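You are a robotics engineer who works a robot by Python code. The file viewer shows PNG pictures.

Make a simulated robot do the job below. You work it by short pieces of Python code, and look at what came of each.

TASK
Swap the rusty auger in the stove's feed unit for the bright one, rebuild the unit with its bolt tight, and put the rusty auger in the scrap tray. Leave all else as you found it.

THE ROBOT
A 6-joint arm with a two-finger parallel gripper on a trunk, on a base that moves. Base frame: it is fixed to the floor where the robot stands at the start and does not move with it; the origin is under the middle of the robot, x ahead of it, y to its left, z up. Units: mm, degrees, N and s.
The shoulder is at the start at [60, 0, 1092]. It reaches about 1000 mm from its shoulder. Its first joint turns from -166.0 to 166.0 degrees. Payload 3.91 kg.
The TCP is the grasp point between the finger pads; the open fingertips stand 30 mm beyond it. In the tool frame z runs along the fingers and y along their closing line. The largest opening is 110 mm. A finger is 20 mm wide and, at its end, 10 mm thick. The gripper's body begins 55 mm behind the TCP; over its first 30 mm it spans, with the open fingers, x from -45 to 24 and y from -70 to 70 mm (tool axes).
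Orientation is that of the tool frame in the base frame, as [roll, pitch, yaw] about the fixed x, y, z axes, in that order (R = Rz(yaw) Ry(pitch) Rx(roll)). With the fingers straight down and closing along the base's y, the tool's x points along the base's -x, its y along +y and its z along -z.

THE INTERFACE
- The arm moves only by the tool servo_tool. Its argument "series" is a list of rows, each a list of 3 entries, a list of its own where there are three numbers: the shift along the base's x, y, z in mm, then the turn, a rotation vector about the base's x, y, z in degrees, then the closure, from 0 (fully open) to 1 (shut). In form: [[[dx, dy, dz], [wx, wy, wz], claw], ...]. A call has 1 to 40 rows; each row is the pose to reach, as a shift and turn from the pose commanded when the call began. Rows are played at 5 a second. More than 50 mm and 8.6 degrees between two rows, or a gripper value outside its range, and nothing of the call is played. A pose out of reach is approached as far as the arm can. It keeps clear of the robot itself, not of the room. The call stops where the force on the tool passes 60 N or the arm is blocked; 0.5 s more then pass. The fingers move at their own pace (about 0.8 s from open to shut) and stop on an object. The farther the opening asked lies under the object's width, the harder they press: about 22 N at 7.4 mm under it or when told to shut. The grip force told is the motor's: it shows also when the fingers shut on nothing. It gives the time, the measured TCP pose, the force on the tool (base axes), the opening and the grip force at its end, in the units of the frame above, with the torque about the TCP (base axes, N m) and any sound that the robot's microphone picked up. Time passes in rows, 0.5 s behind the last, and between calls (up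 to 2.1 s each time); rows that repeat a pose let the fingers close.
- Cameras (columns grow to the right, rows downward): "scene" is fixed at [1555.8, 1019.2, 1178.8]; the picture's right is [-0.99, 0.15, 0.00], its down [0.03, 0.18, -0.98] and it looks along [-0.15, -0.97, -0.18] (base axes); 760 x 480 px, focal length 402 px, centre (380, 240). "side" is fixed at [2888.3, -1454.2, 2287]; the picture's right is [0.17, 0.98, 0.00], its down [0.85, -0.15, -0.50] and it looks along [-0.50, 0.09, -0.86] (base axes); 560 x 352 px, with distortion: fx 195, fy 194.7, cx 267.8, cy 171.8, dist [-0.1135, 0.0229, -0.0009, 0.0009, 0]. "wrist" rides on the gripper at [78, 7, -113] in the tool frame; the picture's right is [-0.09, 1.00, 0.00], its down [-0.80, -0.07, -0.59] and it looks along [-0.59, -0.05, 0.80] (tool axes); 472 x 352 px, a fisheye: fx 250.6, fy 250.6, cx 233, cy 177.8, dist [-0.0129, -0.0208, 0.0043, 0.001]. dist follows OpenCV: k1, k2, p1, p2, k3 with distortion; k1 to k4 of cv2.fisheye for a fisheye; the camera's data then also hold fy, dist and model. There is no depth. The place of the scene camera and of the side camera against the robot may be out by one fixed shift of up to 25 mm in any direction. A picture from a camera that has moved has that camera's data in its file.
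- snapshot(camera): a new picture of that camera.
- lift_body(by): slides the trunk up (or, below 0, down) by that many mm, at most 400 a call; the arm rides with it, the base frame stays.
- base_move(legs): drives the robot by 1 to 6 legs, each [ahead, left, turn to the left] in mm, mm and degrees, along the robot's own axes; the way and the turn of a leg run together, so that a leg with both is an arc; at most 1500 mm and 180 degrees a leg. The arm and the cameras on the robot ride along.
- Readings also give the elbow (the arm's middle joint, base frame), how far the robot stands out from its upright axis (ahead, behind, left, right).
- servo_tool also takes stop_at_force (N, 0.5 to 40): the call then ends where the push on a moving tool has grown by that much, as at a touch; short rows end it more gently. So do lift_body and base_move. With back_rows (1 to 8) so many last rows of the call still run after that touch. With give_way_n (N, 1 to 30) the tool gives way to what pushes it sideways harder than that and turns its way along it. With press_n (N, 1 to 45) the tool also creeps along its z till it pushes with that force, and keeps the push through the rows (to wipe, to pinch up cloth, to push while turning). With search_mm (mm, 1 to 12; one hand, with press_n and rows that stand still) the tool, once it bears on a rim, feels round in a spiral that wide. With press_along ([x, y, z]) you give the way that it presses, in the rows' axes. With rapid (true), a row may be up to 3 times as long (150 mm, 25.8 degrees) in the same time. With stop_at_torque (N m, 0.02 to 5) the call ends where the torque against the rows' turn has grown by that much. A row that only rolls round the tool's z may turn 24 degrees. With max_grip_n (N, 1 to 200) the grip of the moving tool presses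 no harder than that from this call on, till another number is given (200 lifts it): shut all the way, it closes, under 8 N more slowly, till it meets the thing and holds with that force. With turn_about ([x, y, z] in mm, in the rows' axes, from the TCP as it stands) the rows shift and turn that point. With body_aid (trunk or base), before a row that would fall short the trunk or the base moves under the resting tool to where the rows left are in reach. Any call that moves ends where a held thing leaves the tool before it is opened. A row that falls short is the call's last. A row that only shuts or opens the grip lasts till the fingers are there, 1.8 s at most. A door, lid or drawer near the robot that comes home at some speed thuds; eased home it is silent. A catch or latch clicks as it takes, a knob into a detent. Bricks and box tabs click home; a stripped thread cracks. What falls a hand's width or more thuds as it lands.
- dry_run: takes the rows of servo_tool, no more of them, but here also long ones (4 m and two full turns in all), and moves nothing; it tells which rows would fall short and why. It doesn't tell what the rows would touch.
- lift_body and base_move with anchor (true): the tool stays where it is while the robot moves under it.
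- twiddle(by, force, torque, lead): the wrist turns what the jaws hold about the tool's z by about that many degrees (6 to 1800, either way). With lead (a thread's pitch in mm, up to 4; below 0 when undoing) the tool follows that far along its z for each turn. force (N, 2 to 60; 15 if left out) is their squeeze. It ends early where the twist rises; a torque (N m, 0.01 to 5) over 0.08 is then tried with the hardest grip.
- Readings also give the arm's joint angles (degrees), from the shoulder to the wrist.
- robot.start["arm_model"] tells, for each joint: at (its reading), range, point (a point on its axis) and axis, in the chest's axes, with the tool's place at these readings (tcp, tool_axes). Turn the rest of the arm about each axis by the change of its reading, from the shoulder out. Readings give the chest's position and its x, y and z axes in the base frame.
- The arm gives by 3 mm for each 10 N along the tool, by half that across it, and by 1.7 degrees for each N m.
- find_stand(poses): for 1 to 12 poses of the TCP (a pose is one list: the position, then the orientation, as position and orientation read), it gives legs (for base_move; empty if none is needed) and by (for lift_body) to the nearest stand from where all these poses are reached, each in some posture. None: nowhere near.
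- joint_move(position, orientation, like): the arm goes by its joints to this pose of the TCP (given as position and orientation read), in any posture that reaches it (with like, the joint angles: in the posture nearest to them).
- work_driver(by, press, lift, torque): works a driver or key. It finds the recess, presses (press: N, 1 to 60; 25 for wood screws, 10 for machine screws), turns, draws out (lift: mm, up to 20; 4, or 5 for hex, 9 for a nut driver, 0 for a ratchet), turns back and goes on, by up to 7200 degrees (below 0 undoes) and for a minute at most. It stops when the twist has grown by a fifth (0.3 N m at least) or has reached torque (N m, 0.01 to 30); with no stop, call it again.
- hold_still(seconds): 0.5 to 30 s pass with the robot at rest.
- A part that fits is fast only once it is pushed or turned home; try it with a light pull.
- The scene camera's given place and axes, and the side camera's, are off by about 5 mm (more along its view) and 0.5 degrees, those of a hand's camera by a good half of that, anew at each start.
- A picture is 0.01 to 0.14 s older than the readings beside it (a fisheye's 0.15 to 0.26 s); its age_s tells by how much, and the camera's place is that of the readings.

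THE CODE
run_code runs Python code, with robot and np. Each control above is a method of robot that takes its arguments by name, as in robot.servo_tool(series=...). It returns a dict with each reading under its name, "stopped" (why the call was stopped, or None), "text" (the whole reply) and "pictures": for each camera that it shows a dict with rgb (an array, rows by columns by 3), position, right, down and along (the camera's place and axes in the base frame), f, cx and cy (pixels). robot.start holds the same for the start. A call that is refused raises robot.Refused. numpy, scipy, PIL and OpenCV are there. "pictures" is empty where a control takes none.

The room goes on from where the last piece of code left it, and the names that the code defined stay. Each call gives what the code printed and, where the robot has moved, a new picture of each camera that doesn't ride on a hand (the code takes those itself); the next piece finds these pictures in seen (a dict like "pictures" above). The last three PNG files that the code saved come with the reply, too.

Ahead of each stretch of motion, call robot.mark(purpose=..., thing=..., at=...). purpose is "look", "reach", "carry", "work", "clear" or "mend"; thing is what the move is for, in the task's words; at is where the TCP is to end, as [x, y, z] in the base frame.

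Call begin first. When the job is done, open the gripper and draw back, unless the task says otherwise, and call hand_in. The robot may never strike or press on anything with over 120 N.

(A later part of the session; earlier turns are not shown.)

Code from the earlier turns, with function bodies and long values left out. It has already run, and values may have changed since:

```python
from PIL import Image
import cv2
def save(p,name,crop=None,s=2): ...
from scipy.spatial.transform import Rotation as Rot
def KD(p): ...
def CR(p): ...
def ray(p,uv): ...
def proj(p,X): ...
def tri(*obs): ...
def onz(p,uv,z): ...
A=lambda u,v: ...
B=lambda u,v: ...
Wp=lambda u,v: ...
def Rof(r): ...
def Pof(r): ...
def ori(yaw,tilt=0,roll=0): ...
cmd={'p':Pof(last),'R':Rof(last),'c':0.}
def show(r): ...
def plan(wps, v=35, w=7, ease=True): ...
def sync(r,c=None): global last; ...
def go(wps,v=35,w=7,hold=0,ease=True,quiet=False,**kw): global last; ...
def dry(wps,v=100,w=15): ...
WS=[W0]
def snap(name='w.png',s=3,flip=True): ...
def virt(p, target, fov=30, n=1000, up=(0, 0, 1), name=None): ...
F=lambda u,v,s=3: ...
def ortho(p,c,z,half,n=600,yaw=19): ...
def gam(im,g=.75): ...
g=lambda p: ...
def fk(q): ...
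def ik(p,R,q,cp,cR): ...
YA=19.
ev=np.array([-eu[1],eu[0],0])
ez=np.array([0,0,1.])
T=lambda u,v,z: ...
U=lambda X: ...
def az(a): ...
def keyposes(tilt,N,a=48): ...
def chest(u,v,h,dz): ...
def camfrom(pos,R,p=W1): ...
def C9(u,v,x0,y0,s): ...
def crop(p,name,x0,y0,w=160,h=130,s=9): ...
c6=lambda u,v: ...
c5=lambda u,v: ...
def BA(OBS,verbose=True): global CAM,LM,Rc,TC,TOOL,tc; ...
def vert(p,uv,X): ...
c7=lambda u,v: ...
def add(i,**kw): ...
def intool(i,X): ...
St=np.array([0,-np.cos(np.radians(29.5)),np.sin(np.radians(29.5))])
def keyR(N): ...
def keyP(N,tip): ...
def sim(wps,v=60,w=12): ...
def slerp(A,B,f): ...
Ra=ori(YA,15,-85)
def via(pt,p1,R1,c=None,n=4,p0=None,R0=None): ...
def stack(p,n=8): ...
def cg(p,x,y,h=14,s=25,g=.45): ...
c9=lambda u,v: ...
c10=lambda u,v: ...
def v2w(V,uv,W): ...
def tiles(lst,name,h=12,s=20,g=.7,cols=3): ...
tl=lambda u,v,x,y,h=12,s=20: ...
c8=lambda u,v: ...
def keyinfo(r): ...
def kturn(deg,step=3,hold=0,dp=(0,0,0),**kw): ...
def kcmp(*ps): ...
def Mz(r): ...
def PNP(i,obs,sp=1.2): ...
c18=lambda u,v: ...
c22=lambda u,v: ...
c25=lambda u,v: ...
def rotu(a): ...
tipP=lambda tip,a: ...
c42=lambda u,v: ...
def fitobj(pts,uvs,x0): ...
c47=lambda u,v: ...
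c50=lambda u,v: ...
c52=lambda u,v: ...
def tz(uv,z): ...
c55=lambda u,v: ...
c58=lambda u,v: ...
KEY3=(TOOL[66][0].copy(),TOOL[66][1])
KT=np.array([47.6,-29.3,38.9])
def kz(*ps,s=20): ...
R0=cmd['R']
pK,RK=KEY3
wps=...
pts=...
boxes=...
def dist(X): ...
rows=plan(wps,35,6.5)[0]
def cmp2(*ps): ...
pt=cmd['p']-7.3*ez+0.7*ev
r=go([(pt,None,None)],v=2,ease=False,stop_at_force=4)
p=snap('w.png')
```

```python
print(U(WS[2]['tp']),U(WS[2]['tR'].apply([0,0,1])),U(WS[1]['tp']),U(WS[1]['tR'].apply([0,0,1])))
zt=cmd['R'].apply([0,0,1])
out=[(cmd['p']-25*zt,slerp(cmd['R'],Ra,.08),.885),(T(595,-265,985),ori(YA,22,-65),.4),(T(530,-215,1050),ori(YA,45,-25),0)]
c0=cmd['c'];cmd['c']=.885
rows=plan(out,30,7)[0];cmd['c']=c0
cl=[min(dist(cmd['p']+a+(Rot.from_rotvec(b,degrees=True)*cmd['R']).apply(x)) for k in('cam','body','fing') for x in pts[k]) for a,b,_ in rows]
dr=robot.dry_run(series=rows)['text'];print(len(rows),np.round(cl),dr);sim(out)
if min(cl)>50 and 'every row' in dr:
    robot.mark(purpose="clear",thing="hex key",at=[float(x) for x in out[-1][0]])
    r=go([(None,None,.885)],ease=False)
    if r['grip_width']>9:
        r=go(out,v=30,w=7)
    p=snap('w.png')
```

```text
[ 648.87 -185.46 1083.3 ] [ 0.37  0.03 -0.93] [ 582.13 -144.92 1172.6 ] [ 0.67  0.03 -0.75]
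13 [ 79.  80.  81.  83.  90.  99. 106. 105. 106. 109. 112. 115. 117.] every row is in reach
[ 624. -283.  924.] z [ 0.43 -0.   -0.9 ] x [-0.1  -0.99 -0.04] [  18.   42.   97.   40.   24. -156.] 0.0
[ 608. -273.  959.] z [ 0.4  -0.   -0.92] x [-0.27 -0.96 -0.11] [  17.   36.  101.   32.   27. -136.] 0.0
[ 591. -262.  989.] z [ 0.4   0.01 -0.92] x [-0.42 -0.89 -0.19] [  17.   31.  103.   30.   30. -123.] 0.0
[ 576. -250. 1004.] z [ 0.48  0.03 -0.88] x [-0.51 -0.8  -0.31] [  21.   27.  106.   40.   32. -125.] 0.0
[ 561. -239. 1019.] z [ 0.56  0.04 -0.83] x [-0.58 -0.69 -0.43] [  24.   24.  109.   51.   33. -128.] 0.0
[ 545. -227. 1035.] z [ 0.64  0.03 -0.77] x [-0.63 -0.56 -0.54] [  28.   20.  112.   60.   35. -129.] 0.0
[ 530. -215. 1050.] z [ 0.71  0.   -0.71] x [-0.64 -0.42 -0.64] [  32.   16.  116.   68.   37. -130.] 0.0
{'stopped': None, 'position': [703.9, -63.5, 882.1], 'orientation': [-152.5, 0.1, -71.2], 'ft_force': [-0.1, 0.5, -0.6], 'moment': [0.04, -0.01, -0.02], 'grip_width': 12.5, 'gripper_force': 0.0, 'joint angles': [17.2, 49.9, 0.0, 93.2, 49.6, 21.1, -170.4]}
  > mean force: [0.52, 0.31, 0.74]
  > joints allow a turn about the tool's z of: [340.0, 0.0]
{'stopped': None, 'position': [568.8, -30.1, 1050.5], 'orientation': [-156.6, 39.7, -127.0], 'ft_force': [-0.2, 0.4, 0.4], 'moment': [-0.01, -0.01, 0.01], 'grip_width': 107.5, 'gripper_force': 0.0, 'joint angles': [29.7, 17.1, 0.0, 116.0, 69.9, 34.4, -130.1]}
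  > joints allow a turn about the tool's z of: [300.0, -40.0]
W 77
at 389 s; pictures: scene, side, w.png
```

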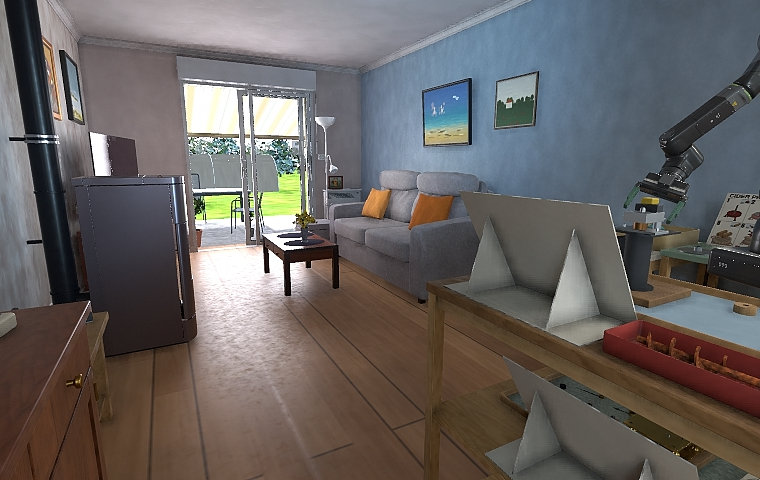

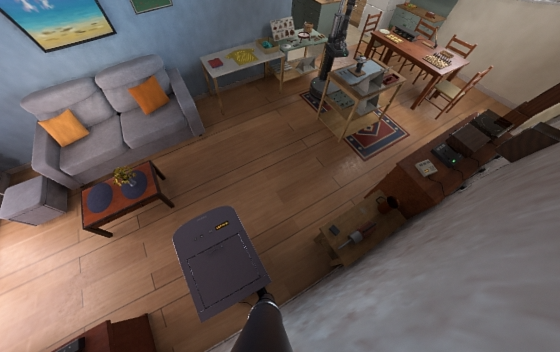

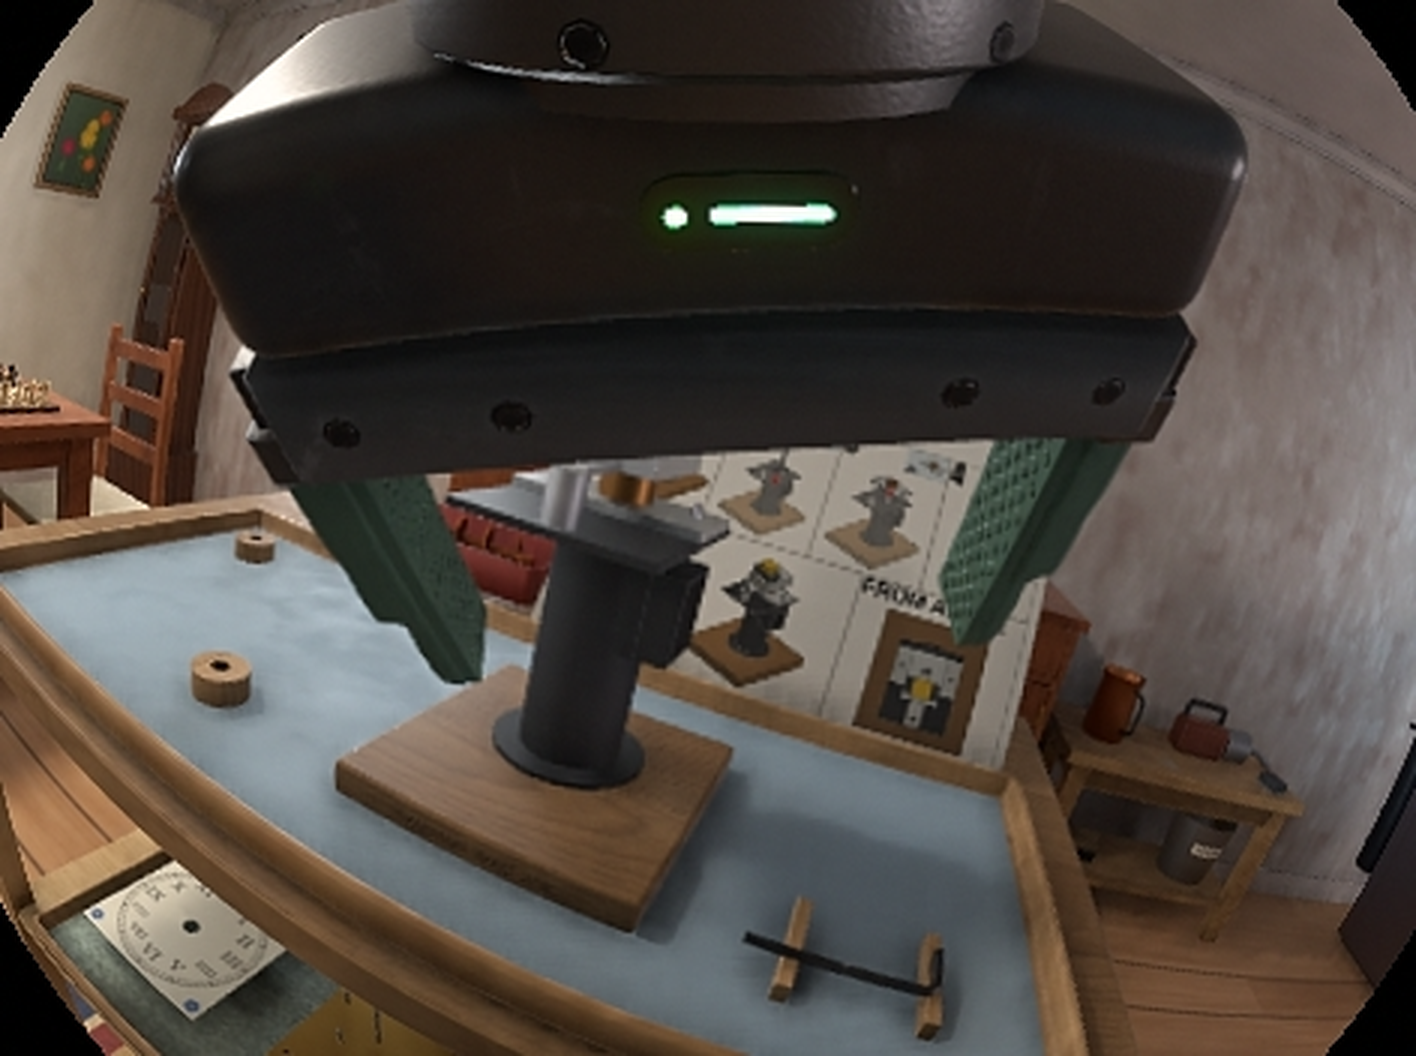

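```python
s0=robot.start['pictures'];a=[x['scene']['rgb'][170:430,580:760] for x in (s0,seen)]
Image.fromarray(cv2.resize(gam(np.hstack(a),.7),None,fx=4.5,fy=4.5,interpolation=cv2.INTER_CUBIC)).save('a.png')
b=[x['side']['rgb'][20:170,290:430] for x in (s0,seen)]
Image.fromarray(cv2.resize(gam(np.hstack(b),.7),None,fx=6,fy=6,interpolation=cv2.INTER_CUBIC)).save('b.png')
```

```text
at 389 s; pictures: a.png, b.png
```

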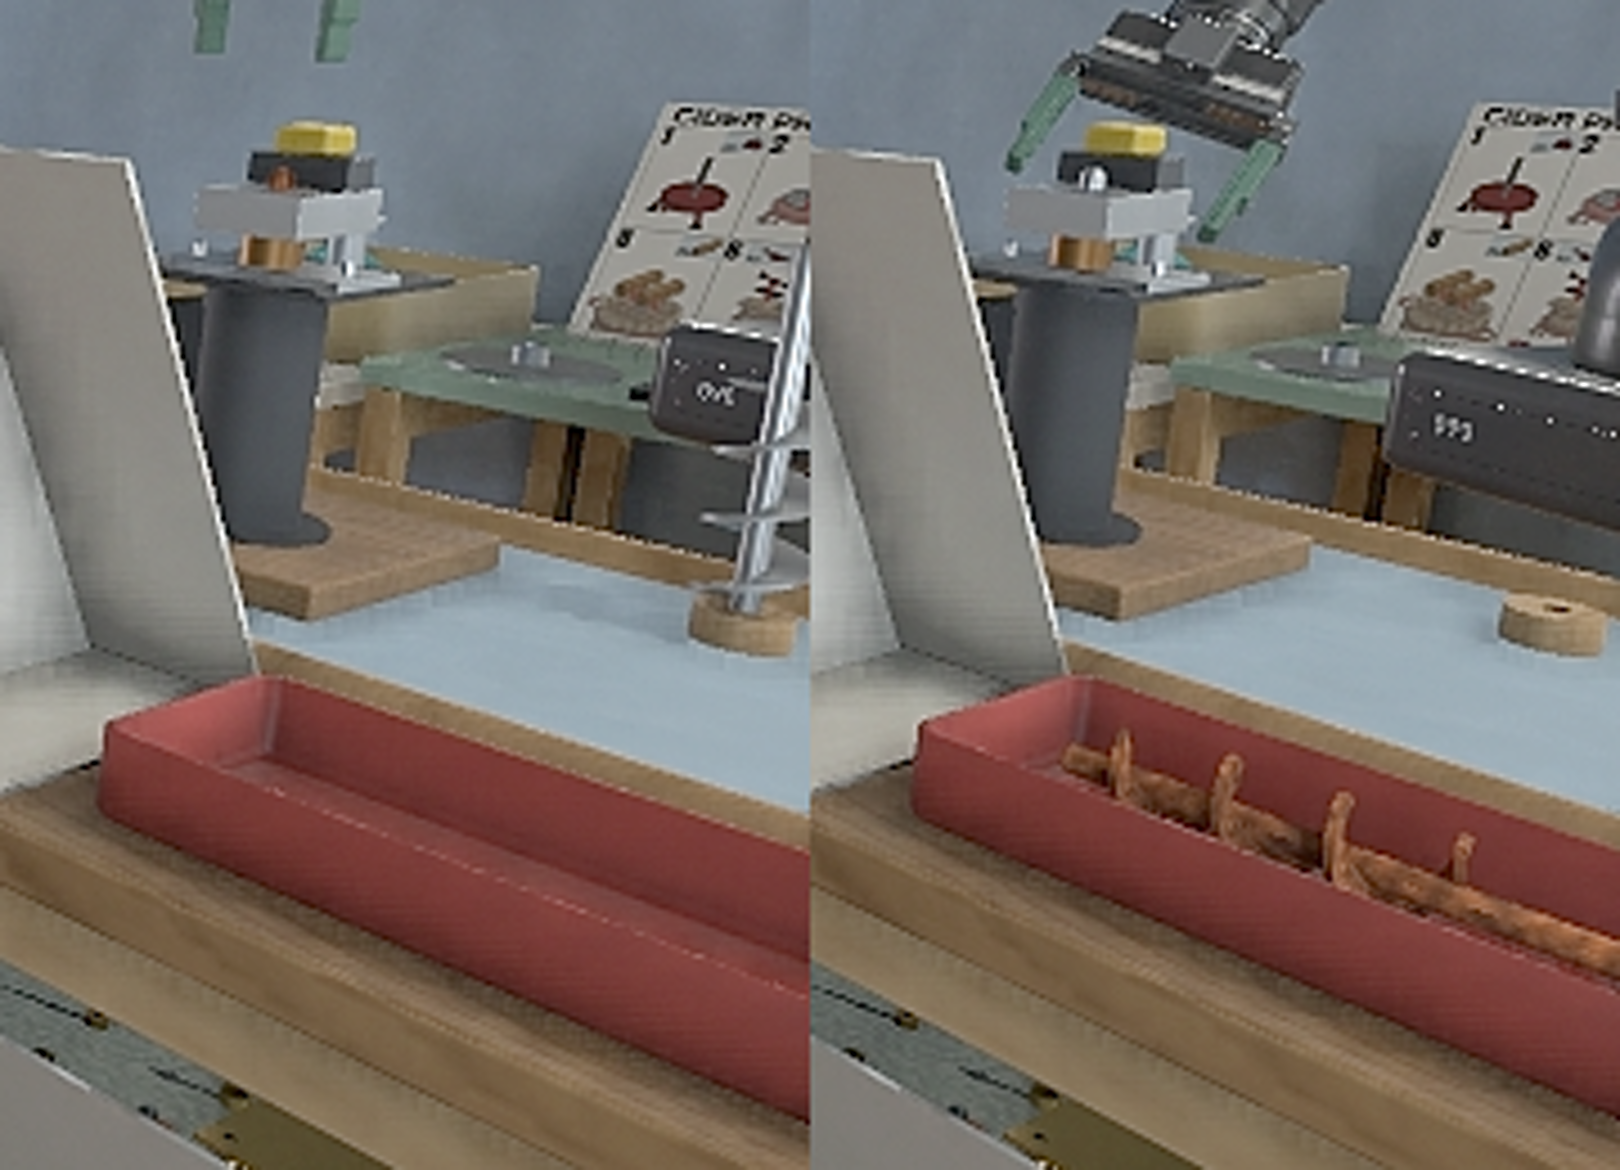

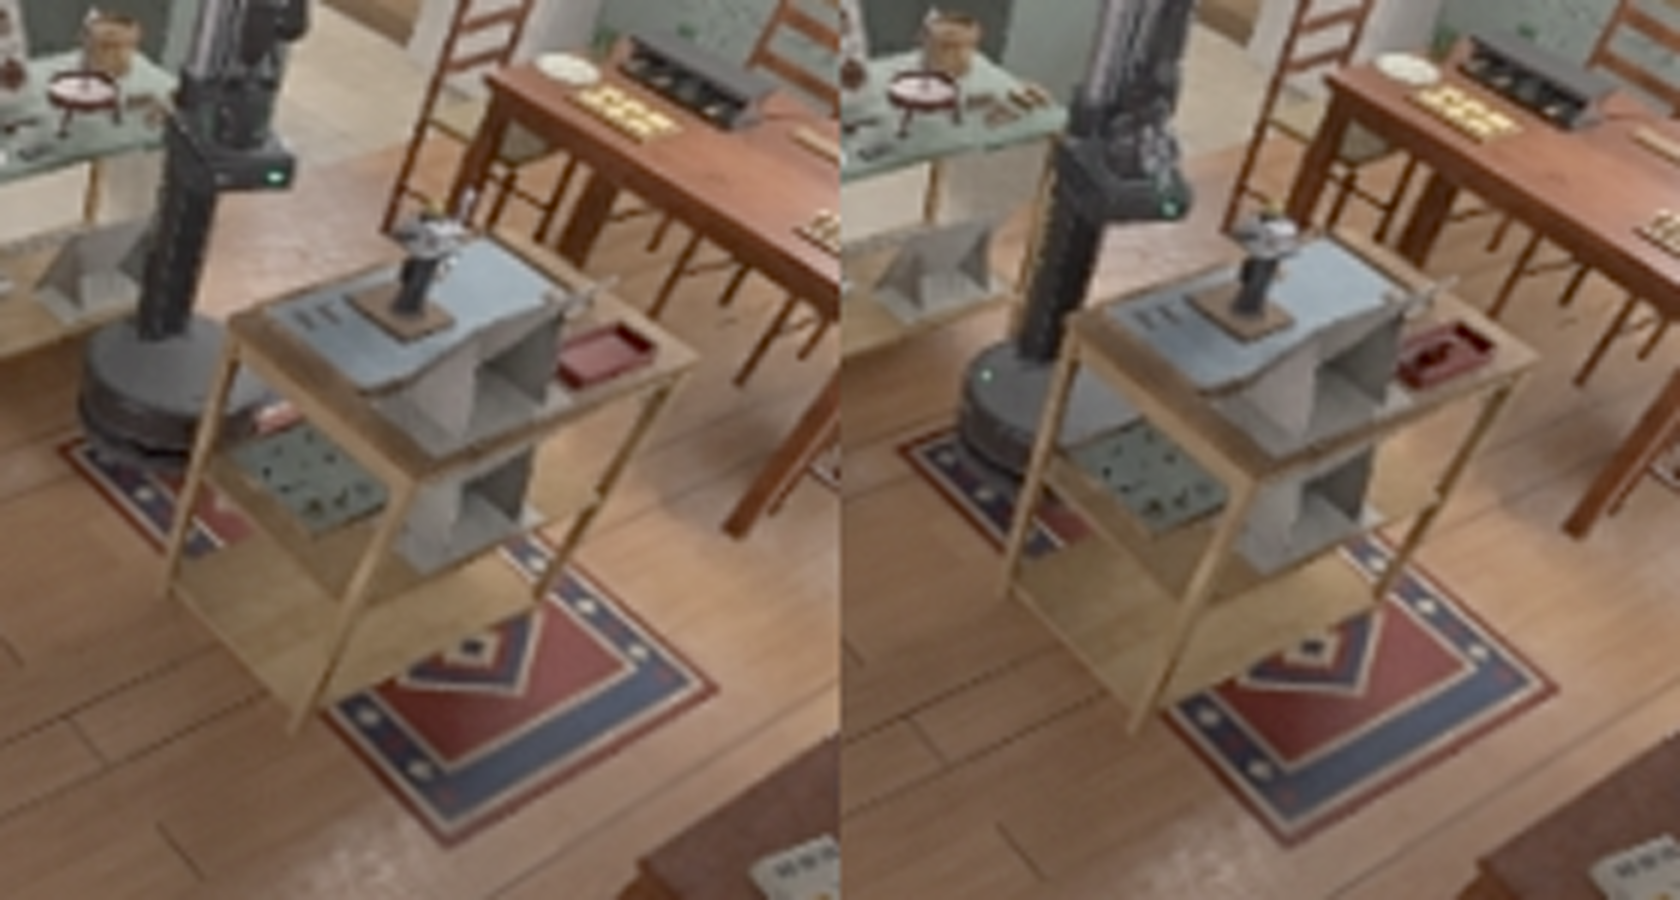

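Request:
hand_in()

```text
Handed in.
```

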